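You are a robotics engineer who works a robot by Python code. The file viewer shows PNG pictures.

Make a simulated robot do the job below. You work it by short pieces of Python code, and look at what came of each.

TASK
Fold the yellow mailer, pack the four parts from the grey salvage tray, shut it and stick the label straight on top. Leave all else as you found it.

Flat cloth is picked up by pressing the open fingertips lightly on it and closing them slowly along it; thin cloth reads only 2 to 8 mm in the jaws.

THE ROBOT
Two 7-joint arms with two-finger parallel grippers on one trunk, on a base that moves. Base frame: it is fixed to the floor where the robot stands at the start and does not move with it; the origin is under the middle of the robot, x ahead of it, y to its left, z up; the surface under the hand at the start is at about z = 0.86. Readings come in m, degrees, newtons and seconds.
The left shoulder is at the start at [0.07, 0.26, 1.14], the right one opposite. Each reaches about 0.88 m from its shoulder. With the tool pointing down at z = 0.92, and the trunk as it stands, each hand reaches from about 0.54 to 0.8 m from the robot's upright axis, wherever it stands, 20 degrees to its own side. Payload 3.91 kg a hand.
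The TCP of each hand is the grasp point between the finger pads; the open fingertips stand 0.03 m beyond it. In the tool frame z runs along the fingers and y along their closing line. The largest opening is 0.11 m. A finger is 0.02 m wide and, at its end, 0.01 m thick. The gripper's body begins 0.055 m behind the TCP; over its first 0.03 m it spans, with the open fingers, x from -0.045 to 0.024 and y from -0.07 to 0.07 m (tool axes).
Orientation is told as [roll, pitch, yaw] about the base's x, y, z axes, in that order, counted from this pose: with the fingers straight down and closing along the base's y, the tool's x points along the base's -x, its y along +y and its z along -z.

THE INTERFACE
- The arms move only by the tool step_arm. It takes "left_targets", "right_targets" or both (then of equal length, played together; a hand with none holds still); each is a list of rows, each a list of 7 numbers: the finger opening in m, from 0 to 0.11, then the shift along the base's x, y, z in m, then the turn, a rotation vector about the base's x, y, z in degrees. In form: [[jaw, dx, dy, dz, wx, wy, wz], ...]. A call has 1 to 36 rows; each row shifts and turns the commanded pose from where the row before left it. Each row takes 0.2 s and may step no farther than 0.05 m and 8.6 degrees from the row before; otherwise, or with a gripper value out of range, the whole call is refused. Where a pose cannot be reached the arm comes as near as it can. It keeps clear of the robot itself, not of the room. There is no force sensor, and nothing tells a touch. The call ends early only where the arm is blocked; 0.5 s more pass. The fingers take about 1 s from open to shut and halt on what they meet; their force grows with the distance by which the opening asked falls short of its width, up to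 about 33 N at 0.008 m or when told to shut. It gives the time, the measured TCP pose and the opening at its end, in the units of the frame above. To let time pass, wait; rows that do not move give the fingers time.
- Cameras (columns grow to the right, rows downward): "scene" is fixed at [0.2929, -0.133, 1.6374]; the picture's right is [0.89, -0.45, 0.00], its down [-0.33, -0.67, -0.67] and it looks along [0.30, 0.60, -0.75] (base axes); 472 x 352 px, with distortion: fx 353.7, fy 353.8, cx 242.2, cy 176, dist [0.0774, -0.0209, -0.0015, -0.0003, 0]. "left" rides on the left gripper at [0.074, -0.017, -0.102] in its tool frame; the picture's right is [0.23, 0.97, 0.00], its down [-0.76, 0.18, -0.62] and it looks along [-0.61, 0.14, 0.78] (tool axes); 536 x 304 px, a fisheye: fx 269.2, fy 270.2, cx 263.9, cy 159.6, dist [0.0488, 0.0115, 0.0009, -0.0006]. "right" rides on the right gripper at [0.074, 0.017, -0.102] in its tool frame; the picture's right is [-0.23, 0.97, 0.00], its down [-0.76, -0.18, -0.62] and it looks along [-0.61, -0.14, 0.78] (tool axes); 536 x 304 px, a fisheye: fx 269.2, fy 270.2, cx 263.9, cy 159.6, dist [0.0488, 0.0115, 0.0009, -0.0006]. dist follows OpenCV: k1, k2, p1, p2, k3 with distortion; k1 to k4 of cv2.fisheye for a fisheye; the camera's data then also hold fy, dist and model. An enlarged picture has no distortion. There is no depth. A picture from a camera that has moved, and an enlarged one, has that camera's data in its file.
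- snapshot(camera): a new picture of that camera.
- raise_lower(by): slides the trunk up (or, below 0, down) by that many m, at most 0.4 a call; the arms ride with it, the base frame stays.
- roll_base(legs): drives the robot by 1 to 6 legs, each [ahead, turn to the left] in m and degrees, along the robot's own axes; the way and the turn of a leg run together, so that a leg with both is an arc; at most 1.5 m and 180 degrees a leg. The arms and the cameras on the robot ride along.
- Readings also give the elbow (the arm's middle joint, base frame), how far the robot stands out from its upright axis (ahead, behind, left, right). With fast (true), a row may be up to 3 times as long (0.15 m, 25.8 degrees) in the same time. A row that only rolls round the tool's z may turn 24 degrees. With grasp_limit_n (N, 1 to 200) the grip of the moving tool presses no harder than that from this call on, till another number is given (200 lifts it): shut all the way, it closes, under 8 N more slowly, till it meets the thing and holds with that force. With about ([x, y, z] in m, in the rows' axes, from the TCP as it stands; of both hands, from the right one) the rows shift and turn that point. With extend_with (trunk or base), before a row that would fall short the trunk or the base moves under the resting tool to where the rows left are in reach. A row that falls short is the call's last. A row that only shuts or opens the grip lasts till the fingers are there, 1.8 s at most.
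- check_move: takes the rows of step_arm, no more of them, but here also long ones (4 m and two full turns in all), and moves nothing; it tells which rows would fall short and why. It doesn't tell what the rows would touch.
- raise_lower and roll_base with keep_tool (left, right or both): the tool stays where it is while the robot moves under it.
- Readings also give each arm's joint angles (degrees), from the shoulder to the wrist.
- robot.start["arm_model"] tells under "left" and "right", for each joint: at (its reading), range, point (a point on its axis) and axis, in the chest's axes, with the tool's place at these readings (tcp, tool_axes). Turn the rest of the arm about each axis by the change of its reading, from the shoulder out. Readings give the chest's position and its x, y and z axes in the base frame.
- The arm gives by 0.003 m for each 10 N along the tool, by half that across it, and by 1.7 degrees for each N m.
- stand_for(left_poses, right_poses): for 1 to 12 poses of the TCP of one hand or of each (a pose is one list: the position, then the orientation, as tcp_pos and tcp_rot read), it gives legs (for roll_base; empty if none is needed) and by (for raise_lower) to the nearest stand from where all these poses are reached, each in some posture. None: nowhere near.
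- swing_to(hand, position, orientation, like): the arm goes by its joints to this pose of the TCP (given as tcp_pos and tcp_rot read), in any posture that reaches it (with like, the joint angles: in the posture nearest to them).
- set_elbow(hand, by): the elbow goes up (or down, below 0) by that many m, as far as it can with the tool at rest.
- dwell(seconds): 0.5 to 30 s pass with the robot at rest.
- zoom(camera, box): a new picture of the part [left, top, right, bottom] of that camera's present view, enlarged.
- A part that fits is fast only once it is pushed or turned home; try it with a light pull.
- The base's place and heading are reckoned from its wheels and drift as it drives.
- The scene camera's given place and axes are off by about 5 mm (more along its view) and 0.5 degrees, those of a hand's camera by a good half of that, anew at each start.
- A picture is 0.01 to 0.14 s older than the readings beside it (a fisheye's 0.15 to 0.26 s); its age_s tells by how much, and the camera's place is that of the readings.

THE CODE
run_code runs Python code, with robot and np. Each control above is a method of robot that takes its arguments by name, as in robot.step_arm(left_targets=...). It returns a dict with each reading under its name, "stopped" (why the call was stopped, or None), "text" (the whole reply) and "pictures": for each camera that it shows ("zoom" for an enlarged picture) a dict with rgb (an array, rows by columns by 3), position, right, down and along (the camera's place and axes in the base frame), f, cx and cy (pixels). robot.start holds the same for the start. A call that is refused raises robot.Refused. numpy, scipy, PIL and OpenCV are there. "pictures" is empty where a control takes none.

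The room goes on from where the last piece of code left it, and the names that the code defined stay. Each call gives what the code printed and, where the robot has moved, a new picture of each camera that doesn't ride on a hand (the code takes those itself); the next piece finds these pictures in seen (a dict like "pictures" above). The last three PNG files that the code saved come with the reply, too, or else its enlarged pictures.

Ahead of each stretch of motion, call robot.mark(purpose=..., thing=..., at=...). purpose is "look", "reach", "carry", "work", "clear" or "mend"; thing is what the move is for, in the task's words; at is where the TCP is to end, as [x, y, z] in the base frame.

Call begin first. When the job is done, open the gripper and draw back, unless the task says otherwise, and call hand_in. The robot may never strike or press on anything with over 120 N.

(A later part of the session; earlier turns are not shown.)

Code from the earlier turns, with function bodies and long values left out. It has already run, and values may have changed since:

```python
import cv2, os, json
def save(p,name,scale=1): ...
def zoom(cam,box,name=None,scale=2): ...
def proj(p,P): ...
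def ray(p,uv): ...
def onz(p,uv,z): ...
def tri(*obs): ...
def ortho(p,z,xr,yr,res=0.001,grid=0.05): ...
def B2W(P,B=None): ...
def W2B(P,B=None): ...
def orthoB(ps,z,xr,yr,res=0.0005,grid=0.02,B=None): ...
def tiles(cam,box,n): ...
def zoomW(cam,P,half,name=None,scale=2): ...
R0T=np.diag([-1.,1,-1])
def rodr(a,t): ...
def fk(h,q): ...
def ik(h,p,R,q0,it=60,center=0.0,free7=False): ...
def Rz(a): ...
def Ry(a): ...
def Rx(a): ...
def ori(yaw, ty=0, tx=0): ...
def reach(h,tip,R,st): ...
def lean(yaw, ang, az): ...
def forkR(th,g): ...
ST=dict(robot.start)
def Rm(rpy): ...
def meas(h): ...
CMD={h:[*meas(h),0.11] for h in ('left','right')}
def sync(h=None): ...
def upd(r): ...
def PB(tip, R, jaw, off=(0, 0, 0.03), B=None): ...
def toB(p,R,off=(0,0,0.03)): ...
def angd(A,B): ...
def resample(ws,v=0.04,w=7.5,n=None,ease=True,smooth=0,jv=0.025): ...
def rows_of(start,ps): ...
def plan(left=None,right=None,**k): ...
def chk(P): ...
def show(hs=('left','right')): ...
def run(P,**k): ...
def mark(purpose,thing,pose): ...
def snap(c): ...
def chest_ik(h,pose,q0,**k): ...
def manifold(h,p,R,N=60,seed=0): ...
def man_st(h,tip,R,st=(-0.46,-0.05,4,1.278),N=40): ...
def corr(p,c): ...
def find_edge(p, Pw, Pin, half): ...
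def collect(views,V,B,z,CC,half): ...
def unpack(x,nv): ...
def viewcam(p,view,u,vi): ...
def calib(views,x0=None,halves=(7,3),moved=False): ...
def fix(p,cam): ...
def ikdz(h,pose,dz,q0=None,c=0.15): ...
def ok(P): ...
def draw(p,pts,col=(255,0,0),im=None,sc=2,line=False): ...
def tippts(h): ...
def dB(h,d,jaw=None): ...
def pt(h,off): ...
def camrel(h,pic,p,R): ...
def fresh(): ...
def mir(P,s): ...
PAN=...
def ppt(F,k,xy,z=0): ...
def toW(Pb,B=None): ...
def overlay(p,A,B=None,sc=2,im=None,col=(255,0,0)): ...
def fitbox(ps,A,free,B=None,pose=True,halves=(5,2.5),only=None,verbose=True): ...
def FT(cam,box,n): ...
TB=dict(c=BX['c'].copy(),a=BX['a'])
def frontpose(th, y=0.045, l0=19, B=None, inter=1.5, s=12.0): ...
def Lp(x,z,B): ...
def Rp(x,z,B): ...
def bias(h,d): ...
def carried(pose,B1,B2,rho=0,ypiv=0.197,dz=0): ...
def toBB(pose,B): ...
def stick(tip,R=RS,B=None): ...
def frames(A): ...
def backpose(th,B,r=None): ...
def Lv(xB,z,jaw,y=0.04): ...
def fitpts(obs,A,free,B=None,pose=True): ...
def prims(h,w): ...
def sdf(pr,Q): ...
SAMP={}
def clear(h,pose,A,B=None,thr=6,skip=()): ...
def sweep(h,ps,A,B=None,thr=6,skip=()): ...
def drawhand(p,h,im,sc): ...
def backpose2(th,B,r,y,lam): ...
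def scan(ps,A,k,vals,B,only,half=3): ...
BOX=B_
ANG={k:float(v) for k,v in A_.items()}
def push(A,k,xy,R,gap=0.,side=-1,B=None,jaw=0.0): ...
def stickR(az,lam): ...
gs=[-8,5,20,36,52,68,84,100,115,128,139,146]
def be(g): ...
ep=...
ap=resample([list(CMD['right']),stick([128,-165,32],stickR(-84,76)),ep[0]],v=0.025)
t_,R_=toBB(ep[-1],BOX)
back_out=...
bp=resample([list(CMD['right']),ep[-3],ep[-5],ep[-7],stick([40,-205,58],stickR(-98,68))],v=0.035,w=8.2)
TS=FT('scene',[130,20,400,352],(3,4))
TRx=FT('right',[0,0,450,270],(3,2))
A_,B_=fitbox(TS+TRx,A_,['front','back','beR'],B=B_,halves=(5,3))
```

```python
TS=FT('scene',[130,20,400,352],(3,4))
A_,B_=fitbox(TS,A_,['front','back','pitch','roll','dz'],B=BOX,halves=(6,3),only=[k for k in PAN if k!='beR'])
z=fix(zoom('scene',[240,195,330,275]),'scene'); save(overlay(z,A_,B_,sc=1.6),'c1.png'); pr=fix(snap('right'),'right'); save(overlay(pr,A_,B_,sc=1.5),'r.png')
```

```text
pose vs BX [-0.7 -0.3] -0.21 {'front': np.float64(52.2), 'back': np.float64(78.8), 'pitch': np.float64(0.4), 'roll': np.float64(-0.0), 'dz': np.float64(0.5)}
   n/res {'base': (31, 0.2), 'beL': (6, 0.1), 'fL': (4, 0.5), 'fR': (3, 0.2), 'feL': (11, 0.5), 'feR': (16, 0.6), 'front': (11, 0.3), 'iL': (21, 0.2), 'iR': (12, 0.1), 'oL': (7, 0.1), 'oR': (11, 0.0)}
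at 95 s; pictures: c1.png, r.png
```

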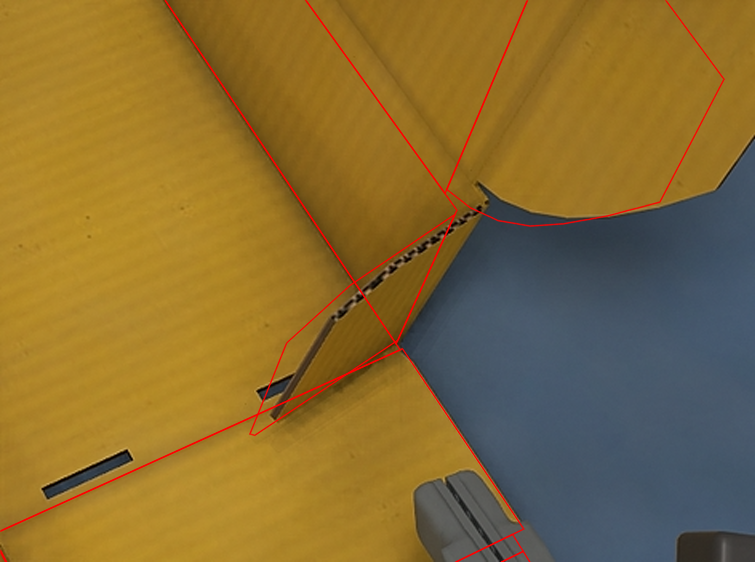

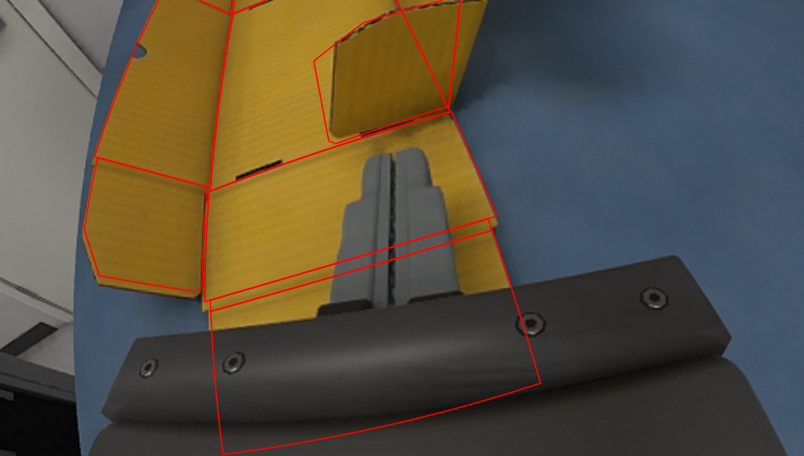

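```python
ob=[(z,1.6,k,xy,uv) for k,xy,uv in [('back',(156.3,-120.8),(486,203)),('beR',(138.2,-196.6),(333,320)),('beR',(84,-195),(274,418)),('fR',(224,-181.1),(718,188))]]+[(pr,1.5,'beR',(138.2,-196.6),(335,42)),(pr,1.5,'beR',(84,-195),(334,136))]
A_=dict(A_,pitch=0,roll=0,dz=0)
A_,B_=fitpts(ob,A_,['back','beR','fR'],B=B_,pose=False)
A_,B_=fitbox(TS,A_,['front','back','beR','fR','beL','lid','feR','feL'],B=B_,halves=(4,3))
BOX=B_; BX=dict(BOX); ANG={k:float(v) for k,v in A_.items()}
print('blank in table frame',W2B(BOX['c'],TB),BOX['a']-TB['a'])
def wallgrip(th,y,r,jaw,side=0,yaw=-90,B=None,dz=0):
    # tool along the front wall at angle th, tips at radius r; side: lean within the wall's plane toward +y
    t=np.radians(th); R=Ry(th-90)@Rx(-side)@Rz(yaw)@R0T
    return PB([(-80.3-r*np.cos(t))/1e3,y,(1.15+r*np.sin(t)+dz)/1e3],R,jaw,B=B)
g_in=wallgrip(56,0.03,24,0.03,10); g_out=wallgrip(56,0.042,90,0.03,10)
lw=[dB('left',[0,0,30]),PB([-0.06,0.2,0.10],lean(-90,20,130),0.07),g_out,g_in]
lp=resample([list(CMD['left'])]+lw,v=0.035,smooth=1); sweep('left',lp,ANG,thr=6,skip=('iL','table')); print(ok({'left':lp}),len(lp))
print(ikdz('left',g_in,0,q0=[85,0,-125,125,-65,-30,120]))
```

```text
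pts: pose vs BX [-0.7 -0.3] -0.21 {'back': 69.1, 'beR': 73.3, 'fR': -16.2} [0.4 1.1 1.8 0.1 1.1 2.3]
pose vs BX [-0.5  0.1] -0.18 {'front': np.float64(52.3), 'back': np.float64(68.6), 'beR': np.float64(74.1), 'fR': np.float64(-13.3), 'beL': np.float64(-8.3), 'lid': np.float64(0.2), 'feR': np.float64(1.1), 'feL': np.float64(1.0)}
   n/res {'base': (32, 0.1), 'beL': (19, 0.1), 'beR': (7, 0.2), 'fR': (16, 0.3), 'feL': (11, 0.1), 'feR': (17, 0.2), 'front': (10, 0.2), 'iL': (21, 0.1), 'iR': (12, 0.1), 'oL': (8, 0.2), 'oR': (12, 0.2), 'tuck': (10, 0.3)}
blank in table frame [0.03545682 0.03944653] -11.58136336011506
   9 {'tip-/front': 6}
True 13
(array([ 47.,  42., -85., 129., -46., -62.,  33.]), np.float64(0.0))
at 95 s; pictures: scene
```

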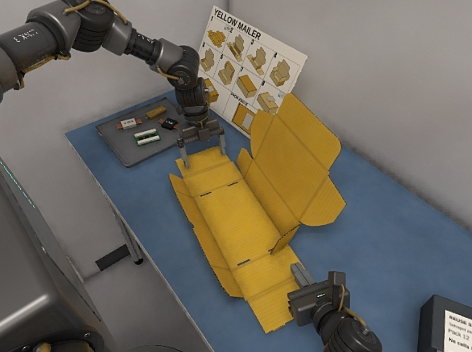

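```python
BN3=dict(c=B2W(np.array([0.010,-0.015]),TB),a=TB['a'])
g_in=wallgrip(54,0.03,24,0.03,10); g_out=wallgrip(54,0.042,92,0.035,10)
lp=resample([list(CMD['left']),dB('left',[0,0,30]),PB([-0.06,0.2,0.10],lean(-90,20,130),0.07),g_out,g_in],v=0.035,smooth=1); sweep('left',lp,ANG,thr=6,skip=('iL','table'))
r_pre=stick([-128,-225,32],stickR(-100,72),BN3)
rp=resample([list(CMD['right']),stick([-40,-245,60],stickR(-98,68),BN3),r_pre],n=len(lp),smooth=1); sweep('right',rp,ANG,thr=6)
P={'left':lp,'right':rp}
mark('reach','yellow mailer front wall (pinch)',g_in)
if ok(P):
    run(P); save(overlay(fix(snap('left'),'left'),ANG,BOX,sc=1.5),'l.png')
```

```text
l tipB [-90.9  34.7  27. ] zB [ 0.57 -0.16 -0.8 ] err [3.6 4.3 6.6] 0.8 jaw 0.0299 q [66, 40, -112, 130, -27, -64, 34] el [-0.24  0.35  1.18]
r tipB [ -93.1 -304.2   30.3] zB [-0.03  0.95 -0.32] err [ 1.2  0.5 -1.4] 0.6 jaw 0.0001 q [45, 64, -109, 111, 9, 22, -143] el [-0.14 -0.73  1.18]
at 98 s; pictures: scene, l.png
```

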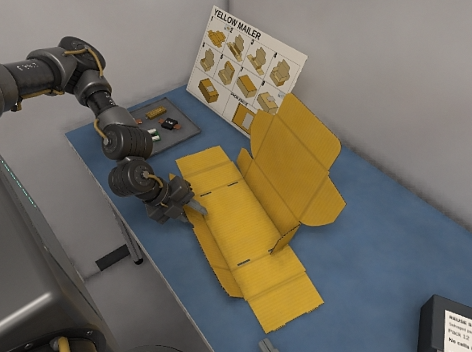

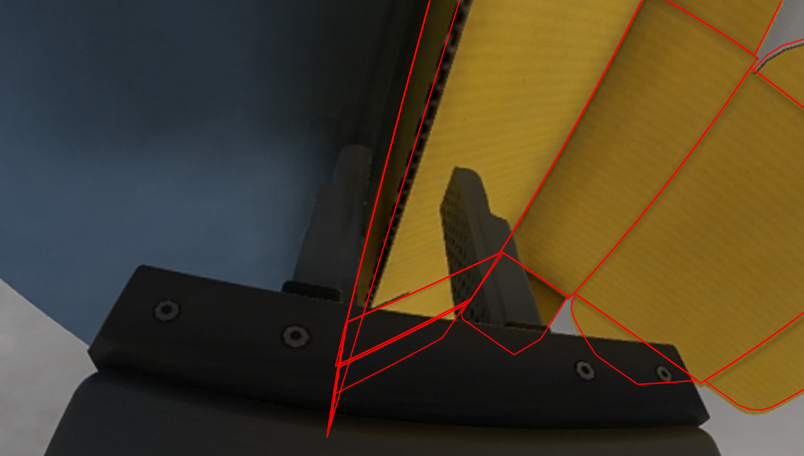

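```python
fresh(); show(); print(clear('left',[*meas('left'),0.03],ANG,thr=14))
z=fix(zoom('scene',[130,165,230,250]),'scene'); save(drawhand(z,'left',overlay(z,ANG,sc=1.6),1.6),'c1.png'); save(overlay(fix(snap('right'),'right'),ANG,BOX,sc=1.5),'r.png'); print(ST['chest position'])
```

```text
l tipB [-90.9  34.2  27.2] zB [ 0.58 -0.16 -0.8 ] err [3.6 3.8 6.8] 0.8 jaw 0.0299 q [66, 40, -112, 130, -27, -64, 34] el [-0.24  0.35  1.18]
r tipB [ -91.4 -302.4   29.8] zB [-0.03  0.95 -0.32] err [ 2.9  2.2 -2. ] 0.5 jaw 0.0001 q [45, 64, -109, 111, 9, 22, -143] el [-0.14 -0.73  1.18]
{'tip-/front': 6, 'fin-/front': 5, 'tip-/table': 11}
[0.0573, 0.1569, 1.3211]
at 98 s; pictures: c1.png, r.png
```

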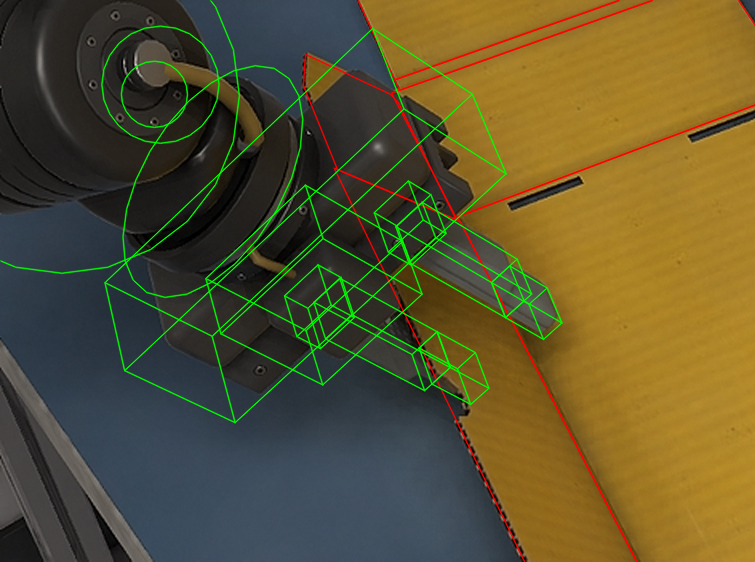

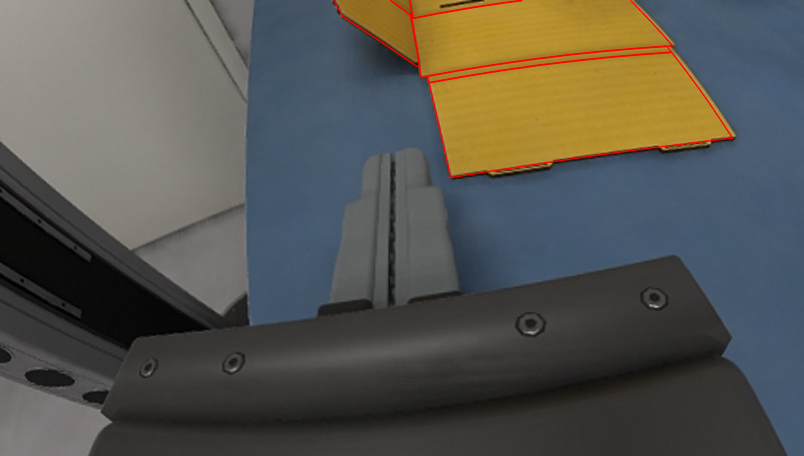

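```python
sync('left'); bias('right',[1.2,1,-1.7])
g0=wallgrip(53,0.03,24,0.012,10); g1=[g0[0],g0[1],0.0]
mark('reach','yellow mailer front wall (pinch)',g1)
run({'left':resample([list(CMD['left']),g0],n=3)+[g1]})
g2=wallgrip(66,0.03,24,0.0,10,B=BN3,dz=0.5)
mark('carry','yellow mailer (square it on the table)',g2)
P=plan(left=[g2],v=0.015,w=3)
if ok(P):
    run(P); BX=dict(BN3)
    TS=FT('scene',[130,20,400,352],(3,4))
    A_,B_=fitbox(TS,dict(ANG,front=66),['front','back','pitch','roll','dz'],B=BN3,halves=(10,6,3))
    save(overlay(fix(zoom('scene',[110,50,400,352]),'scene'),A_,B_,sc=1.8),'s.png')
```

```text
l tipB [-94.4  29.3  20.6] zB [ 0.6  -0.17 -0.78] err [ 0.2 -0.9  0.2] 0.5 jaw 0.0025 q [59, 42, -110, 130, -15, -65, 19] el [-0.27  0.35  1.16]
l tipB [-107.2  -49.1   23.3] zB [ 0.43 -0.09 -0.9 ] err [ 1.1 -2.  -0.3] 0.3 jaw 0.0023 q [80, 5, -122, 127, -72, -53, 118] el [-0.1   0.16  1.24]
pose vs BX [-0.  -1.7] 0.19 {'front': np.float64(66.4), 'back': np.float64(66.4), 'pitch': np.float64(0.2), 'roll': np.float64(-0.0), 'dz': np.float64(1.3)}
   n/res {'base': (29, 0.2), 'beL': (37, 0.2), 'fL': (2, 1.1), 'fR': (16, 0.2), 'feR': (1, 0.0), 'iL': (17, 0.3), 'iR': (22, 0.1), 'oL': (20, 0.1), 'oR': (18, 0.2), 'tuck': (8, 0.1)}
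at 102 s; pictures: scene, s.png
```

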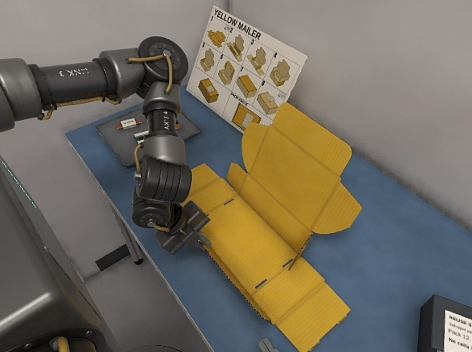

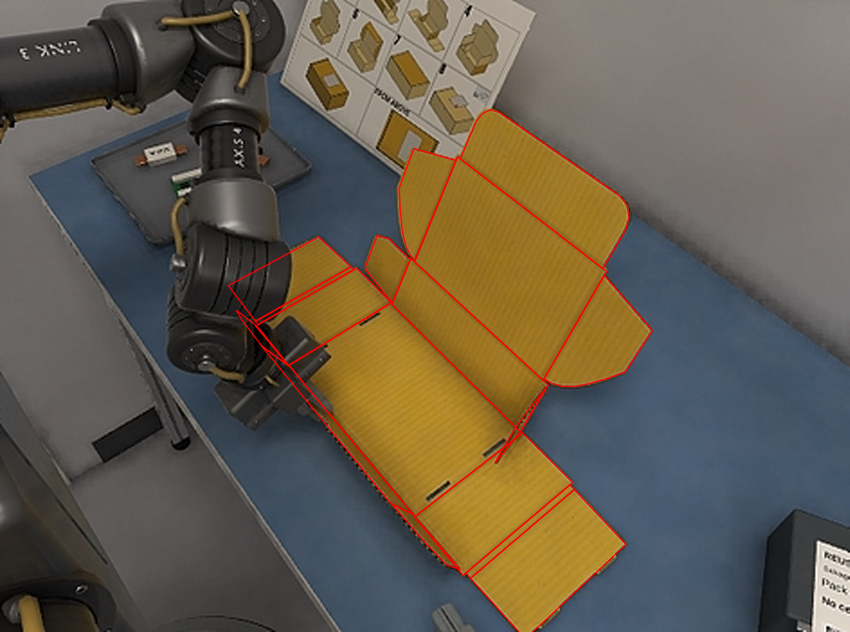

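```python
BOX=B_; BX=dict(BOX); ANG.update(front=66.2,back=66.2)
gs=[0,8,22,38,54,70,86,102,117,130,141,148]
def fe(g): return dict(ANG,feR=g)
ep=[push(fe(g),'feR',(-118,-174),stickR(np.interp(g,[0,50,148],[-104,-95,-80]),np.interp(g,[0,60,148],[78,68,62])),gap=(5 if g==0 else 0)) for g in gs]
ap=resample([list(CMD['right']),ep[0]],v=0.03)
sweep('right',ap,ANG,thr=4); print('stroke'); sweep('right',ep,lambda i:fe(gs[i]),thr=4,skip=('feR',))
w_pre=stick([-20,-310,62],stickR(-90,66))
bp=resample([ep[-1],ep[-3],ep[-5],ep[-7],stick([-35,-215,72],stickR(-92,67)),w_pre],v=0.035,w=8.2); print('out'); sweep('right',bp,fe(70),thr=4,skip=('feR',))
g3=[CMD['left'][0]-[0,0,0.0035],CMD['left'][1],0.0]
allp=ap+ep[1:]+bp; P={'right':allp,'left':[g3]*len(allp)}
mark('work','yellow mailer right front ear (fold in)',ep[-1])
if ok(P):
    run(P)
    TS=FT('scene',[130,20,400,352],(3,4)); TRx=FT('right',[0,0,450,270],(3,2))
    A_,B_=fitbox(TS,ANG,['front','back','beR'],B=BOX,halves=(6,3),only=[k for k in PAN if k!='feR'])
    A_['feR']=scan(TS+TRx,A_,'feR',np.arange(40,100,2),B_,['feR'],3)
    A_,B_=fitbox(TS,A_,['front','back','feR','beR'],B=B_,halves=(4,3))
    save(overlay(fix(zoom('scene',[170,170,370,352]),'scene'),A_,B_,sc=1.6),'s.png')
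```

```text
1 {'boss/table': 2}
stroke
   0 {'boss/table': 2}
out
r tipB [ -20.5 -308.    60.6] zB [-0.    0.91 -0.41] err [-0.4  2.1 -1.3] 0.3 jaw 0.0001 q [65, 63, -108, 91, -13, 45, -141] el [-0.21 -0.62  1.23]
l tipB [-88.8  29.3  22.9] zB [ 0.41 -0.17 -0.9 ] err [ 0.9 -2.8  2.7] 0.6 jaw 0.0025 q [80, 5, -122, 126, -72, -53, 118] el [-0.04  0.23  1.24]
pose vs BX [1.1 0.9] 0.31 {'front': np.float64(65.5), 'back': np.float64(66.2), 'beR': np.float64(72.7)}
   n/res {'base': (24, 0.2), 'beL': (38, 0.1), 'fR': (17, 0.2), 'front': (1, 0.0), 'iL': (17, 0.3), 'iR': (24, 0.2), 'oL': (20, 0.1), 'oR': (27, 0.1), 'tuck': (10, 0.2)}
scan feR [(4, 72.0), (3, 62.0), (3, 60.0), (3, 58.0)]
pose vs BX [1.1 0.9] 0.31 {'front': np.float64(65.1), 'back': np.float64(66.2), 'feR': np.float64(72.5), 'beR': np.float64(72.7)}
   n/res {'base': (25, 0.2), 'beL': (38, 0.1), 'fR': (17, 0.2), 'feR': (3, 0.0), 'iL': (17, 0.3), 'iR': (24, 0.2), 'oL': (20, 0.1), 'oR': (27, 0.1), 'tuck': (10, 0.2)}
at 107 s; pictures: scene, s.png
```

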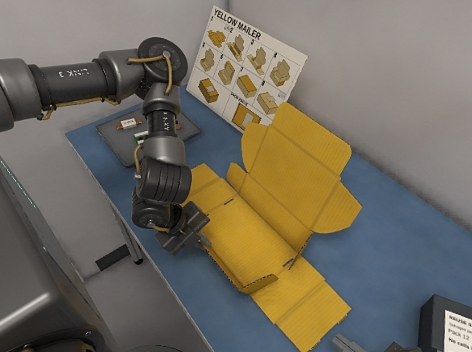

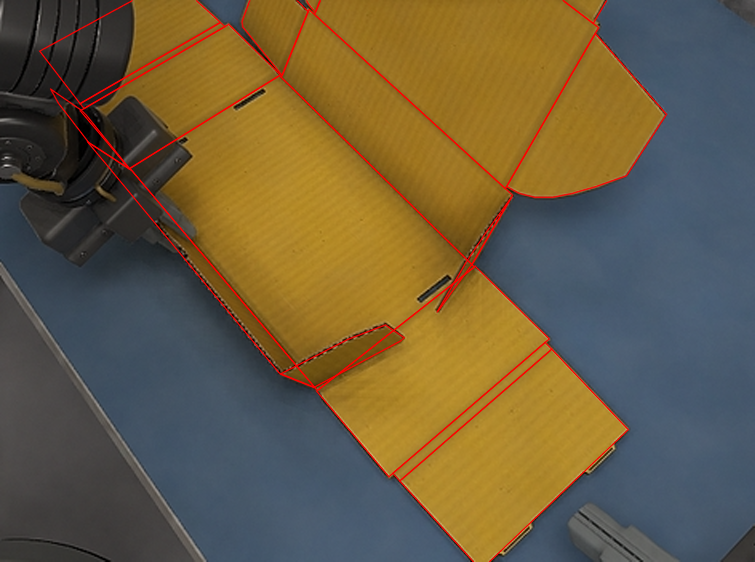

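```python
BOX=B_; BX=dict(BOX); ANG.update(feR=72.5,beR=72.7,back=66.2,front=65.5)
gL=[CMD['left'][0]+[0,0,0.0035],CMD['left'][1],0.0]; gL_dn=[gL[0]-[0,0,0.004],gL[1],0.0]
l_roll=carried(gL,BOX,BOX,6)
u1=stick([-45,-300,24],stickR(-90,73)); u2=stick([-45,-248,20],stickR(-90,73))
sg=[12,18,26,35,45,55,65,75,85,95,104,112,118]
def wg(s): return dict(ANG,oR=s)
wp=[push(wg(s),'iR',(-45,-248),stickR(-90,np.interp(s,[12,40,118],[74,74,62]))) for s in sg]
Aroll=dict(ANG,roll=-6,dz=21,oL=3)
sweep('right',[u1,u2],Aroll,thr=8); print('stroke'); sweep('right',wp,lambda i:wg(sg[i]),thr=6); print('left'); sweep('left',[gL]*len(sg),lambda i:wg(sg[i]),thr=15,skip=('front','table','base'))
def slab_gap(A,k1,k2):
    F=frames(A); Q=(ppt(F,k1,SAMP[k1])*1e3-F[k2][1])@F[k2][0]; O=np.array(PAN[k2][3],np.float32)
    ins=np.array([cv2.pointPolygonTest(O,(float(q[0]),float(q[1])),False)>=0 for q in Q]); return round(float(Q[ins,2].min()),1) if ins.any() else None
for s in (90,100,110,120): print(s,[(g,slab_gap(dict(ANG,oR=s,beR=g),'beR','oR')) for g in (90,105,120,135,150)])
print(ok({'right':[u1,u2]+wp}))
```

```text
0 {'boss/table': 7}
   1 {'boss/table': 3}
stroke
   0 {'tip+/iR': -1, 'fin+/iR': -3, 'tip-/iR': -1, 'fin-/iR': -3, 'boss/table': -3}
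   1 {'tip+/iR': 0, 'fin+/iR': 1, 'tip-/iR': 0, 'fin-/iR': 1}
   2 {'tip+/iR': 1, 'fin+/iR': 4, 'tip-/iR': 1, 'fin-/iR': 4}
   3 {'tip+/iR': 1, 'tip-/iR': 1}
   4 {'tip+/iR': 0, 'tip-/iR': 0}
   5 {'tip+/iR': 0, 'tip-/iR': 0}
   6 {'tip+/iR': 1, 'tip-/iR': 1}
   7 {'tip+/iR': 1, 'tip-/iR': 1}
   8 {'tip+/iR': 1, 'tip-/iR': 1}
   9 {'tip+/iR': 0, 'tip-/iR': 0}
   10 {'tip+/iR': 0, 'tip-/iR': 0}
   11 {'tip+/iR': 0, 'tip-/iR': 0}
   12 {'tip+/iR': 0, 'tip-/iR': 0}
left
90 [(90, 2.7), (105, 2.7), (120, 2.7), (135, 2.7), (150, 2.7)]
100 [(90, -11.0), (105, -2.3), (120, 2.3), (135, 2.3), (150, 2.3)]
110 [(90, -25.5), (105, -15.1), (120, -6.2), (135, 1.8), (150, 1.8)]
120 [(90, -40.2), (105, -29.6), (120, -19.2), (135, -7.1), (150, 1.3)]
True
at 107 s; pictures: scene
```

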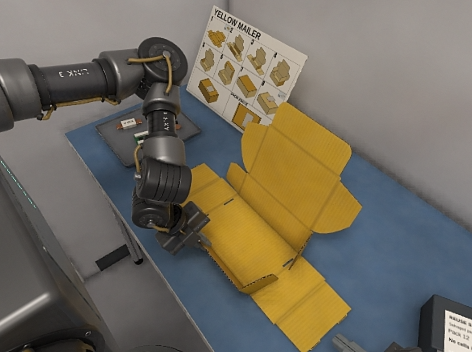

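```python
u1=stick([-45,-303,26],stickR(-90,73)); u2=stick([-45,-248,23],stickR(-90,73))
mark('reach','yellow mailer right side wall (get under it)',u2)
lp=resample([list(CMD['left']),gL,l_roll],n=5); rp=resample([list(CMD['right']),u1],n=5)
r2=resample([u1,u2],n=4)
run({'left':lp+[l_roll]*4,'right':rp+r2})
sg=[16,19,23,28,35,45,55,65]
wp=[push(wg(s),'iR',(-45,-248),stickR(-90,np.interp(s,[12,40,118],[73,73,62]))) for s in sg]
lp=resample([l_roll,gL,gL_dn],n=4,ease=False)
mark('work','yellow mailer right side wall (fold up)',wp[-1])
run({'left':lp+[gL_dn]*4,'right':wp})
TS=FT('scene',[130,20,400,352],(3,4)); TRx=FT('right',[0,0,536,270],(3,2))
A_,B_=fitbox(TS,dict(ANG,oR=63),['back','oR','sR','pitch','roll','dz'],B=BOX,halves=(10,6,3),only=[k for k in PAN if k not in('feR','beR')])
save(overlay(fix(zoom('scene',[170,150,370,352]),'scene'),A_,B_,sc=1.6),'s.png'); save(overlay(fix(snap('right'),'right'),A_,B_,sc=1.5),'r.png')
```

```text
l tipB [-90.4  33.3  39.4] zB [ 0.4  -0.26 -0.88] err [ 0.4 -1.9 -1.3] 0.4 jaw 0.0025 q [80, 12, -119, 131, -65, -56, 109] el [-0.04  0.28  1.24]
r tipB [ -47.2 -247.    21.8] zB [-0.    0.95 -0.3 ] err [-2.2  1.1 -1. ] 0.5 jaw 0.0001 q [54, 56, -105, 90, -3, 44, -141] el [-0.21 -0.6   1.17]
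l tipB [-90.8  31.2  22.7] zB [ 0.41 -0.17 -0.89] err [-0.4 -0.6  2.9] 1.0 jaw 0.0025 q [80, 4, -122, 127, -73, -54, 119] el [-0.04  0.23  1.24]
r tipB [ -44.9 -181.6  109.7] zB [-0.    0.93 -0.36] err [ 0.2  2.1 -0.5] 0.5 jaw 0.0001 q [64, 58, -104, 109, -10, 26, -132] el [-0.19 -0.6   1.22]
pose vs BX [-1.   0.2] 0.37 {'back': np.float64(66.2), 'oR': np.float64(62.2), 'sR': np.float64(0.0), 'pitch': np.float64(-0.6), 'roll': np.float64(0.4), 'dz': np.float64(0.3)}
   n/res {'base': (21, 0.7), 'beL': (34, 0.6), 'fL': (4, 0.5), 'fR': (16, 0.3), 'iL': (10, 1.4), 'oL': (21, 0.2), 'oR': (1, 0.0), 'tuck': (7, 0.2)}
at 111 s; pictures: scene, s.png, r.png
```

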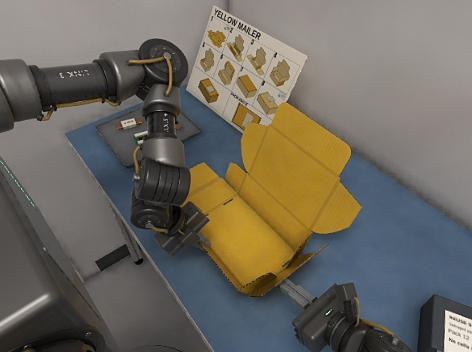

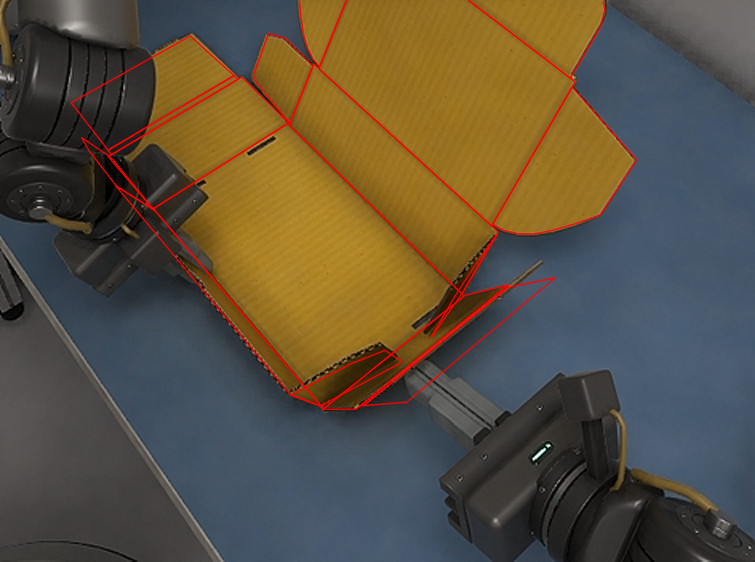

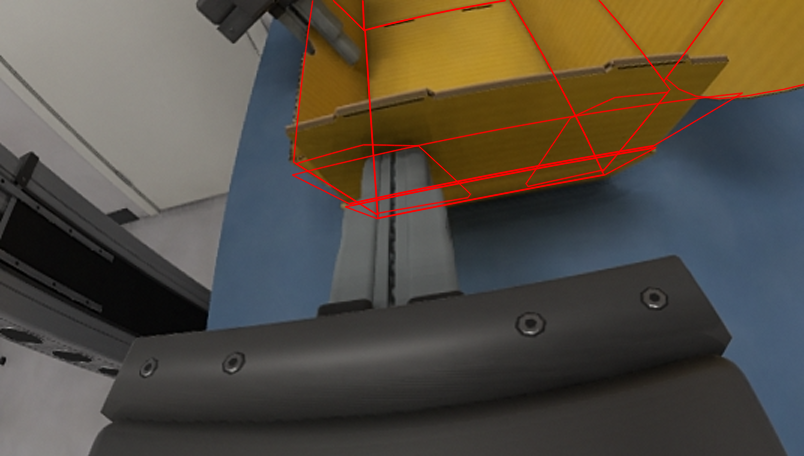

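```python
spec=[(71,112),(78,97),(85,82),(92,72),(99,68),(105,67)]
wp=[push(wg(s),'oR',(-40,-123.5-r),stickR(-90,np.interp(s,[12,40,118],[73,73,62]))) for s,r in spec]
sweep('right',wp,lambda i:dict(ANG,oR=spec[i][0],feR=110,beR=110),thr=5,skip=('oR','iR','sR'))
mark('work','yellow mailer right side wall (fold up)',wp[-1]); run({'right':wp}); show(['left'])
zs=fix(zoom('scene',[170,150,370,352]),'scene')
save(overlay(zs,dict(ANG,oR=104,sR=5,feR=122,beR=122),BOX,sc=1.6),'s.png'); save(overlay(fix(snap('left'),'left'),dict(ANG,oR=104,sR=5,feR=122,beR=122),BOX,sc=1.5),'l.png')
```

```text
5 {'tip-/feR': 4}
r tipB [ -39.6 -109.1   66.6] zB [-0.    0.89 -0.45] err [0.4 0.2 0.2] 0.5 jaw 0.0001 q [63, 47, -105, 107, -10, 14, -130] el [-0.14 -0.55  1.19]
l tipB [-90.8  31.2  22.6] zB [ 0.42 -0.17 -0.89] err [-0.5 -0.5  2.8] 1.1 jaw 0.0026 q [80, 4, -123, 127, -73, -54, 119] el [-0.04  0.23  1.24]
at 113 s; pictures: scene, s.png, l.png
```

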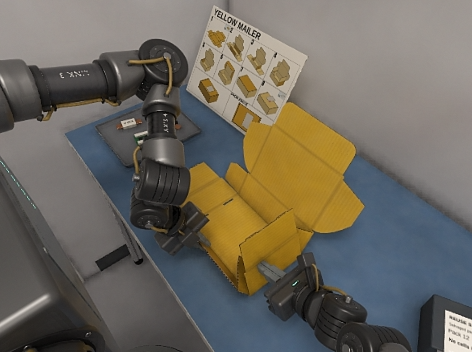

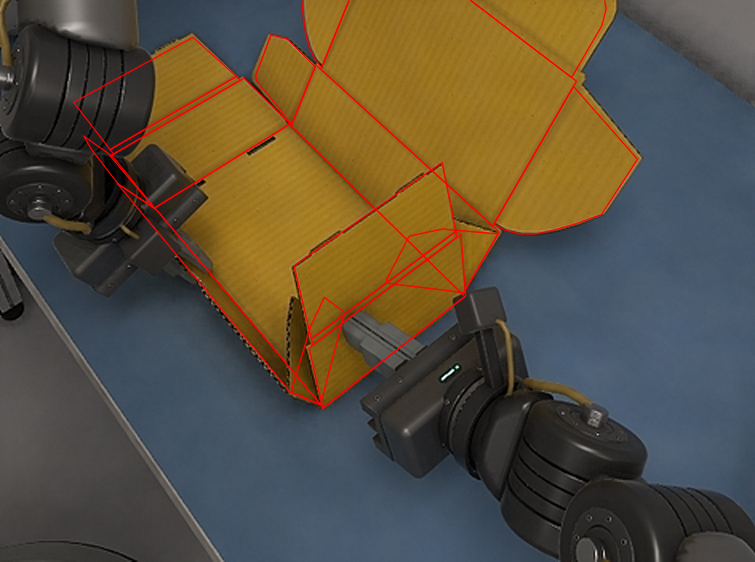

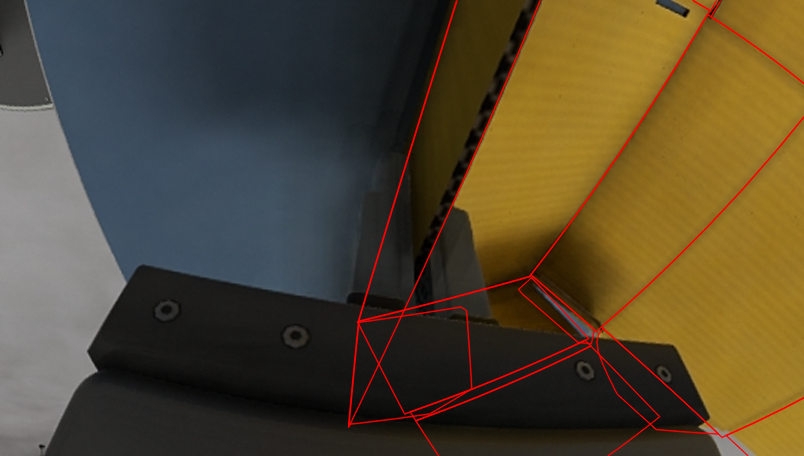

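```python
def wpose(s,r=67): return push(wg(s),'oR',(-40,-123.5-r),stickR(-90,np.interp(s,[12,40,118],[73,73,62])))
mark('work','yellow mailer right side wall (fold up)',wpose(113))
run({'right':[wpose(109),wpose(113)]})
bp=[wpose(s) for s in (104,90,74,58,46)]+[stick([-48,-200,42],stickR(-92,72))]
mark('clear','yellow mailer right side wall',bp[-1]); run({'right':bp})
TS=FT('scene',[130,20,400,352],(3,4)); TRx=FT('right',[0,0,536,270],(3,2))
zs=fix(zoom('scene',[170,150,370,352]),'scene'); pr=fix(snap('right'),'right')
save(overlay(zs,dict(ANG,oR=50,sR=5,feR=80,beR=80),BOX,sc=1.6),'s.png'); save(overlay(pr,dict(ANG,oR=50,sR=5,feR=80,beR=80),BOX,sc=1.5),'r.png')
```

```text
r tipB [ -39.1 -103.3   65.1] zB [ 0.01  0.89 -0.46] err [ 0.7 -4.3  1.5] 0.4 jaw 0.0001 q [63, 46, -105, 107, -10, 12, -130] el [-0.14 -0.55  1.18]
r tipB [ -47.6 -199.2   42.3] zB [ 0.03  0.95 -0.32] err [0.5 0.8 0.5] 0.5 jaw 0.0001 q [55, 56, -104, 98, -2, 32, -137] el [-0.2  -0.59  1.18]
at 116 s; pictures: scene, s.png, r.png
```

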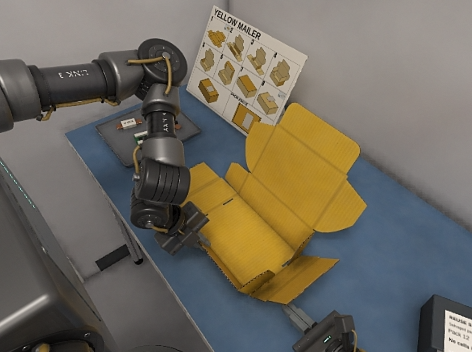

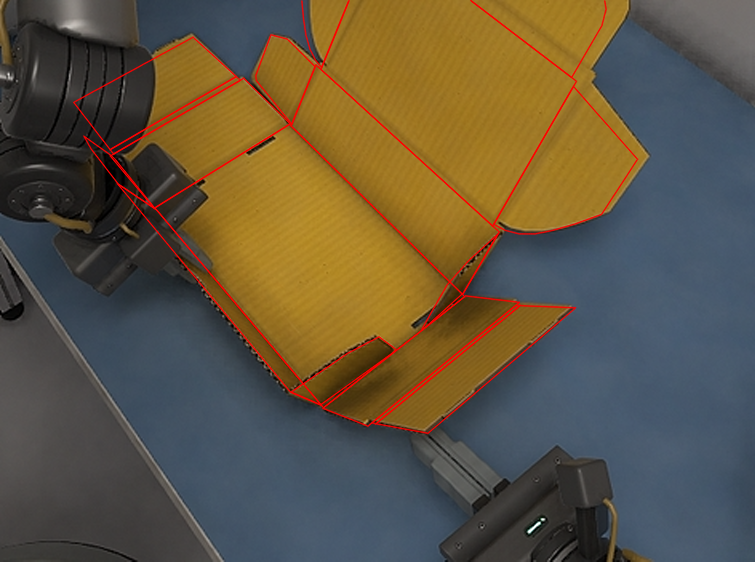

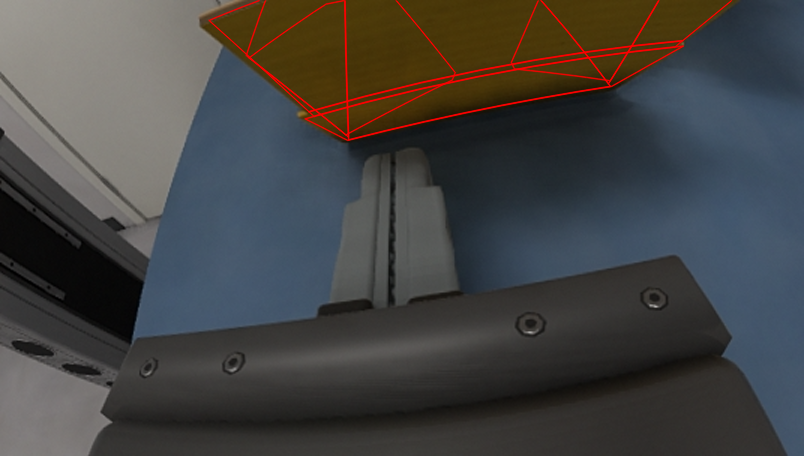

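```python
A_,B_=fitbox(TS,dict(ANG,oR=50,sR=5,feR=80,beR=80,back=64.5),['back','oR','sR','feR','beR','beL'],B=BOX,halves=(6,3))
BOX=B_; BX=dict(BOX); ANG={k:float(v) for k,v in A_.items()}
def grip_back(g,d,jaw): return [g[0]-d*g[1][:,2],g[1],jaw]
rg_in=wallgrip(65.5,-0.068,25,0.024,-28); rg_out=grip_back(rg_in,0.075,0.028)
rw=[stick([-105,-215,50],stickR(-100,68)),PB([-0.135,-0.17,0.088],Ry(-18)@Rx(42)@Rz(-90)@R0T,0.02),rg_out,rg_in]
rp=resample([list(CMD['right'])]+rw,v=0.03,smooth=1); sweep('right',rp,ANG,thr=7); print(len(rp),ok({'right':rp}))
def handgap(pl,pr):
    best=(1e9,)
    for a in prims('left',pl[2]):
        c=np.array(a[2],float); g=np.array([[i,j,k] for i in(-1,-.5,0,.5,1) for j in(-1,-.5,0,.5,1) for k in(-1,0,1)],float)
        if a[1]=='b': Q=c+g*np.array(a[3])
        elif a[1]=='s': g=g[np.abs(g).sum(1)>0]; Q=c+a[3]*g/np.linalg.norm(g,axis=1)[:,None]
        else: g=g[np.abs(g[:,:2]).sum(1)>0]; Q=c+np.c_[a[3][0]*g[:,:2]/np.linalg.norm(g[:,:2],axis=1)[:,None],a[3][1]*g[:,2]]
        Q=((pl[0]+Q@pl[1].T/1e3)-pr[0])@pr[1]*1e3
        for b in prims('right',pr[2]): best=min(best,(round(float(sdf(b,Q).min())),a[0],b[0]))
    return best
print(min(handgap(CMD['left'],p) for p in rp))
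for th in (65.5,90): print(ikdz('right',wallgrip(th,-0.068,25,0,-28),0,q0=[80,10,-110,115,-60,-30,-80]),clear('right',wallgrip(th,-0.068,25,0.002,-28),dict(ANG,front=th,feR=88),thr=10,skip=('front',)))
```

```text
pose vs BX [-0.9  1.1] -0.16 {'back': np.float64(58.4), 'oR': np.float64(51.2), 'sR': np.float64(3.1), 'feR': np.float64(79.8), 'beR': np.float64(77.8), 'beL': np.float64(-5.3)}
   n/res {'base': (25, 0.1), 'beL': (35, 0.1), 'beR': (6, 0.1), 'fL': (1, 1.4), 'fR': (16, 0.2), 'feR': (6, 0.3), 'iL': (15, 0.9), 'iR': (13, 0.2), 'oL': (20, 0.3), 'oR': (4, 1.0), 'tuck': (5, 0.1)}
13 True
(54, 'boss', 'cam')
(array([  51.,   30.,  -91.,  127.,  -46.,  -58., -124.]), np.float64(0.0)) {}
(array([  65.,   28.,  -94.,  115.,  -54.,  -23., -104.]), np.float64(0.0)) {}
at 116 s; pictures: scene
```

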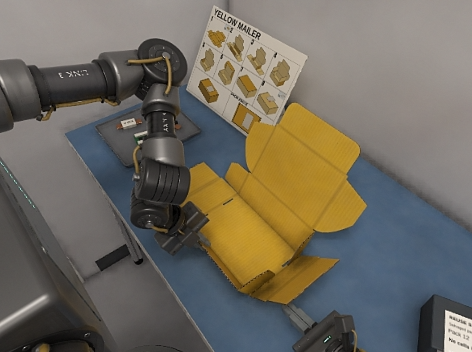

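```python
def forkpose(A,k,r,az,lam,rho,th=None,xfar=None,w=0.11,gap=0.):
    R=lean(az,lam,az)@Rz(rho); F=frames(A); n=-F[k][0][:,2]; w2=w*500
    near=np.array([(sx,-w2-d,30) for sx in(10,-10) for d in(0,10)],float)@R.T
    c=near[np.argmin(near@n)]; t=ppt(F,k,(0,-r))[0]*1e3+n*(1.15+gap)-c
    far=np.array([(sx,w2,z) for sx in(10,-10) for z in np.arange(30,-20,-5)],float)@R.T+t
    if th is not None:
        nb=np.array([np.sin(np.radians(th)),0,-np.cos(np.radians(th))]); m=far[:,1]>-121; m[[0,10]]=True
        d=((far[m]-[80,0,1.15])@nb).min()-1.15; t[0]-=d/nb[0]
    else: t[0]+=xfar-far[0,0]
    pose=PB(t/1e3,R,w,off=(0,0,0)); return pose,(c+t).round(),(np.array([0,w2,30])@R.T+t).round()
def Aw(s,f=0,th=None,fr=None,g=None):
    A=dict(ANG,oR=s,sR=f/2,iR=f/2)
    if th: A['back']=th
    if fr: A['front']=fr
    if g: A.update(feR=g,beR=g)
    return A
S1_=[]
for s,r,gp in((51,226,14),(51,226,1),(60,226,0),(69,226,0),(78,226,0),(86,226,0)):
    A=Aw(s,5,g=max(79,s+2)); p_,a,b=forkpose(A,'iR',r,-78,80,20,xfar=140,gap=gp); S1_.append(p_); print(s,a,b,clear('right',p_,A,thr=7))
S2_=[]
for th in (59,65,72,79,84,87):
    A=Aw(87,5,th,np.interp(th,[59,87],[66,87]),89); p_,a,b=forkpose(A,'iR',228,-78,80,20,th=th); S2_.append(p_); print('th',th,a,b,clear('right',p_,A,thr=5))
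S3_=[]
for f,r,az,lam in((6,248,-78,80),(18,254,-79,81),(32,255,-81,82),(46,255,-83,83),(60,255,-85,84),(74,254,-87,84),(86,252,-88,83),(96,251,-88,80)):
    A=Aw(90,f,87,87,90); p_,a,b=forkpose(A,'iR',r,az,lam,20,th=87); S3_.append(p_); print('f',f,a,b,clear('right',p_,A,thr=5))
gl87=wallgrip(87,0.031,24,0.0,10)
print(min(handgap(gl87,p) for p in S3_),clear('left',gl87,Aw(90,90,87,87,90),thr=15))
```

```text
51 [  28. -199.   73.] [ 137. -185.   24.] {}
51 [  28. -188.   81.] [ 137. -174.   31.] {'tip-/iR': 1}
60 [  28. -174.   90.] [ 137. -160.   41.] {'tip-/iR': 0}
69 [  38. -160.   97.] [ 137. -147.   51.] {'tip-/iR': 0}
78 [  38. -144.  102.] [ 137. -131.   55.] {'tip-/sR': 6, 'tip-/iR': 1}
86 [  38. -130.  103.] [ 137. -117.   57.] {'tip-/sR': 4, 'tip-/iR': 1}
th 59 [  19. -128.  106.] [ 119. -115.   59.] {'tip+/back': 1, 'tip+/lid': 0, 'tip+/beR': 2, 'tip-/sR': 4, 'tip-/iR': 0, 'tip+/fR': -2, 'fin+/fR': -1}
th 65 [  10. -128.  106.] [ 110. -115.   59.] {'tip+/back': 0, 'tip+/lid': 1, 'tip+/beR': 1, 'tip-/sR': 4, 'tip-/iR': 0, 'tip+/fR': 1, 'fin+/fR': 3}
th 72 [   1. -128.  106.] [ 100. -115.   59.] {'tip+/back': 0, 'tip+/lid': 4, 'tip+/beR': 1, 'tip-/sR': 4, 'tip-/iR': 0, 'tip+/fR': 5}
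th 79 [  -6. -128.  106.] [  94. -115.   59.] {'tip+/back': 1, 'tip+/beR': 1, 'tip-/sR': 4, 'tip-/iR': 0}
th 84 [ -10. -128.  106.] [  89. -115.   59.] {'tip+/back': 1, 'tip+/beR': 1, 'tip-/sR': 4, 'tip-/iR': 0}
th 87 [ -13. -128.  106.] [  87. -115.   59.] {'tip+/back': 1, 'tip+/beR': 1, 'tip+/oR': 3, 'tip-/sR': 4, 'tip-/iR': 0}
f 6 [ -12. -120.  126.] [  88. -107.   79.] {'tip+/back': 0, 'tip+/lid': 2, 'tip+/beR': 2, 'tip-/iR': 0, 'tip+/fR': 3, 'fin+/fR': 3}
f 18 [ -17. -109.  130.] [ 89. -93. 102.] {'tip+/lid': 1, 'tip-/iR': 0, 'tip+/fR': 3, 'fin+/fR': 1, 'body/fR': -4}
f 32 [-17. -98. 126.] [ 89. -85.  98.] {'tip+/lid': 1, 'fin+/lid': 3, 'tip-/iR': 1, 'fin+/fR': 1, 'car+/fR': 4, 'body/fR': -6}
f 46 [-18. -88. 119.] [ 89. -78.  91.] {'tip+/back': 3, 'tip+/lid': 0, 'fin+/lid': 3, 'tip-/iR': 1, 'fin+/fR': 1, 'car+/fR': 3, 'body/fR': -7}
f 60 [-18. -80. 109.] [ 88. -74.  81.] {'tip+/back': 0, 'fin+/back': 2, 'tip+/lid': 2, 'fin+/lid': 3, 'fin+/beR': 4, 'tip-/iR': 1, 'fin+/fR': 2, 'car+/fR': 3, 'body/fR': -4}
f 74 [-19. -76.  98.] [ 88. -73.  70.] {'tip+/back': 0, 'fin+/back': 2, 'tip+/lid': 5, 'fin+/beR': 2, 'fin+/oR': 5, 'tip-/iR': 1, 'fin+/fR': 3, 'body/fR': 1}
f 86 [-20. -75.  88.] [ 87. -75.  60.] {'tip+/back': 0, 'fin+/back': 1, 'fin+/beR': 2, 'fin+/oR': 3, 'tip-/iR': 1, 'fin-/iR': 5}
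f 96 [-20. -76.  80.] [ 87. -77.  53.] {'tip+/back': 0, 'fin+/back': 1, 'fin+/beR': 1, 'fin+/oR': 3, 'fin-/sR': 3, 'tip-/iR': 1, 'fin-/iR': 2}
(85, 'boss', 'tip-') {'tip+/front': -1, 'fin+/front': -1, 'tip-/front': -1, 'fin-/front': -1}
at 116 s; pictures: none, as the robot has not moved
```

```python
def forkpose(A,k,r,az,lam,rho,th=None,xfar=None,w=0.11,gap=0.,B=None):
    R=lean(az,lam,az)@Rz(rho); F=frames(A); n=-F[k][0][:,2]; w2=w*500
    c=R@np.array([0,-w2-5,30]); d=10*abs(n@R[:,0])+5*abs(n@R[:,1]); t=ppt(F,k,(0,-r))[0]*1e3+n*(1.15+gap+d)-c
    far=np.array([(sx,w2,z) for sx in(10,-10) for z in np.arange(30,-20,-5)],float)@R.T+t
    if th is not None:
        nb=np.array([np.sin(np.radians(th)),0,-np.cos(np.radians(th))]); m=far[:,1]>-121; m[[0,10]]=True
        d=((far[m]-[80,0,1.15])@nb).min()-1.15; t[0]-=d/nb[0]
    else: t[0]+=xfar-(R@np.array([0,w2,30])+t)[0]
    return PB(t/1e3,R,w,off=(0,0,0),B=B),(c+t).round(),(np.array([0,w2,30])@R.T+t).round()
S1_=[]
for s,r,gp,rho in((51,232,14,18),(51,232,1,18),(60,232,0,21),(69,232,0,24),(78,232,0,27),(86,232,0,28)):
    A=Aw(s,5,g=max(79,s+2)); p_,a,b=forkpose(A,'iR',r,-76,80,rho,xfar=138,gap=gp); S1_.append(p_); print(s,a,b,clear('right',p_,A,thr=7))
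S2_=[]
for th in (59,65,72,79,84,87):
    A=Aw(87,5,th,np.interp(th,[59,87],[66,87]),89); p_,a,b=forkpose(A,'iR',232,-76,80,28,th=th); S2_.append(p_); print('th',th,a,b,clear('right',p_,A,thr=4))
S3_=[]; S3s=((7,247,-77,81,32),(18,254,-79,82,35),(32,255,-82,83,35),(46,255,-85,84,33),(60,255,-88,85,29),(74,255,-90,84,24),(86,255,-90,83,19),(96,255,-90,79,15))
for f,r,az,lam,rho in S3s:
    A=Aw(90,f,87,87,90); p_,a,b=forkpose(A,'iR',r,az,lam,rho,th=87); S3_.append(p_); print('f',f,a,b,clear('right',p_,A,thr=4))
ap=resample([list(CMD['right']),S1_[0]],v=0.025); sweep('right',ap,ANG,thr=6)
print(ok({'right':ap+S1_[1:]+S2_+S3_}),[round(angd(a[1],b[1]),1) for a,b in zip(S2_[-1:]+S3_,S3_)])
```

```text
51 [  30. -208.   74.] [ 138. -188.   39.] {}
51 [  30. -198.   82.] [ 138. -177.   47.] {'tip-/iR': 1}
60 [  32. -182.   93.] [ 138. -163.   53.] {'tip-/iR': 0}
69 [  34. -166.  101.] [ 138. -149.   55.] {'tip-/iR': 0}
78 [  36. -149.  107.] [ 138. -133.   56.] {'tip-/iR': 0}
86 [  37. -133.  110.] [ 138. -118.   56.] {'tip-/iR': 1}
th 59 [  15. -131.  110.] [ 116. -116.   57.] {'tip+/back': 0, 'tip+/lid': 0, 'tip+/beR': 1, 'tip-/iR': 0, 'tip+/fR': 0, 'fin+/fR': 2}
th 65 [   6. -131.  110.] [ 107. -116.   57.] {'tip+/back': 0, 'tip+/lid': 4, 'tip+/beR': 0, 'tip-/iR': 0}
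th 72 [  -0. -131.  110.] [ 101. -116.   57.] {'tip+/back': 1, 'tip+/beR': 1, 'tip-/iR': 0}
th 79 [  -6. -131.  110.] [  94. -116.   57.] {'tip+/back': 1, 'tip+/beR': 1, 'tip-/iR': 0}
th 84 [ -11. -131.  110.] [  90. -116.   57.] {'tip+/back': 1, 'tip+/beR': 1, 'tip-/iR': 0}
th 87 [ -13. -131.  110.] [  88. -116.   57.] {'tip+/back': 1, 'tip+/beR': 1, 'tip+/oR': 3, 'tip-/iR': 1}
f 7 [  -8. -122.  125.] [  89. -109.   65.] {'tip+/back': 0, 'tip+/beR': 2, 'tip-/iR': 1}
f 18 [  -5. -111.  130.] [  89. -102.   65.] {'tip+/back': 1, 'tip+/beR': 3, 'tip-/iR': 0}
f 32 [  -5. -102.  128.] [ 89. -97.  63.] {'tip+/back': 1, 'fin+/back': 3, 'tip+/beR': 3, 'fin+/beR': 3, 'tip-/iR': 1}
f 46 [ -7. -93. 124.] [ 89. -91.  61.] {'tip+/back': 1, 'fin+/back': 2, 'fin+/beR': 2, 'tip-/iR': 1}
f 60 [-12. -85. 117.] [ 89. -86.  62.] {'tip+/back': 1, 'fin+/back': 1, 'fin+/beR': 1, 'fin+/oR': 3, 'tip-/iR': 0}
f 74 [-17. -78. 109.] [ 88. -83.  62.] {'tip+/back': 0, 'fin+/back': 0, 'fin+/beR': 0, 'fin+/oR': 2, 'tip-/iR': 1}
f 86 [-21. -73.  99.] [ 87. -78.  62.] {'tip+/back': 0, 'fin+/back': 0, 'fin+/beR': 0, 'fin+/oR': 2, 'tip-/iR': 1}
f 96 [-24. -71.  91.] [ 87. -76.  62.] {'tip+/back': 0, 'fin+/back': 0, 'fin+/lid': 4, 'fin+/beR': 0, 'fin+/oR': 2, 'tip-/iR': 0, 'fin-/iR': 2, 'fin+/fR': 1, 'body/fR': 3}
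True [np.float64(4.4), np.float64(4.0), np.float64(3.2), np.float64(3.6), np.float64(4.9), np.float64(5.3), np.float64(5.1), np.float64(5.7)]
at 116 s; pictures: scene
```

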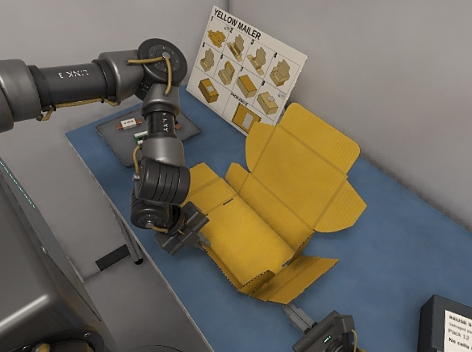

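```python
S1_=[]
for s,r,gp,rho in((51,232,14,18),(51,232,1,18),(60,232,0,21),(69,232,0,24),(78,232,0,27),(85,232,0,28),(90,232,0,28)):
    A=Aw(s,5,g=max(79,s+2)); p_,a,b=forkpose(A,'iR',r,-74,80,rho,xfar=139,gap=gp); S1_.append(p_)
print(a,b,clear('right',p_,A,thr=8))
ap=resample([list(CMD['right']),S1_[0]],v=0.025,jv=0.018)
mark('work','yellow mailer right side wall (raise)',S1_[-1])
run({'right':ap+S1_[1:]}); show(['left'])
TS=FT('scene',[130,20,400,352],(3,4))
A_,B_=fitbox(TS,dict(A,oR=89,sR=4,iR=4),['back','oR','sR','pitch','roll','dz'],B=BOX,halves=(8,5,3),only=[k for k in PAN if k not in('feR','beR')])
zs=fix(zoom('scene',[190,160,370,340]),'scene'); save(drawhand(zs,'right',overlay(zs,A_,B_,sc=1.7),1.7),'s.png'); save(overlay(fix(snap('right'),'right'),A_,B_,sc=1.5),'r.png')
```

```text
[  39. -125.  110.] [ 139. -106.   57.] {'tip-/iR': 0}
STOPPED stopped in row 7 (right hand): the arm was blocked; the commanded pose is now the measured one
t: 117.8
left_tcp_pos: [0.4003, 0.3141, 0.9101]
left_tcp_rot: [25.0, -9.2, -81.8]
left_gripper_width: 0.0025
left_joint angles: [79.8, 4.5, -122.4, 126.8, -72.6, -54.1, 119.1]
left_elbow: [0.4214, 0.5171, 1.236]
right_tcp_pos: [0.6036, 0.0924, 0.919]
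right_tcp_rot: [-42.7, 71.4, -110.7]
right_gripper_width: 0.1022
right_joint angles: [61.9, 39.9, -104.1, 67.1, -12.8, 62.5, -126.9]
right_elbow: [0.5003, -0.2273, 1.1651]
right joints allow a turn about the tool's z of: [350.0, -100.0]
trunk travel left (down, up): [-0.831, 0.109]
robot x, y, heading: [0.0553, 0.1586, 13.6]
stands out: [0.606, 0.
r tipB [  43.9 -196.2   51.2] zB [-0.19  0.95 -0.23] err [-49.7 -81.  -29.2] 15.3 jaw 0.1022 q [62, 40, -104, 67, -13, 62, -127] el [-0.12 -0.52  1.17]
l tipB [-89.4  30.   22.5] zB [ 0.41 -0.17 -0.89] err [ 0.2 -0.4  2.7] 0.8 jaw 0.0025 q [80, 4, -122, 127, -73, -54, 119] el [-0.04  0.23  1.24]
pose vs BX [-1.1 -1.4] -0.08 {'back': np.float64(58.7), 'oR': np.float64(91.6), 'sR': np.float64(4.0), 'pitch': np.float64(-0.0), 'roll': np.float64(-0.1), 'dz': np.float64(1.7)}
   n/res {'base': (25, 0.1), 'beL': (35, 0.1), 'fL': (1, 1.1), 'fR': (16, 0.2), 'iL': (15, 0.7), 'oL': (18, 0.4), 'tuck': (6, 0.2)}
at 118 s; pictures: scene, s.png, r.png
```

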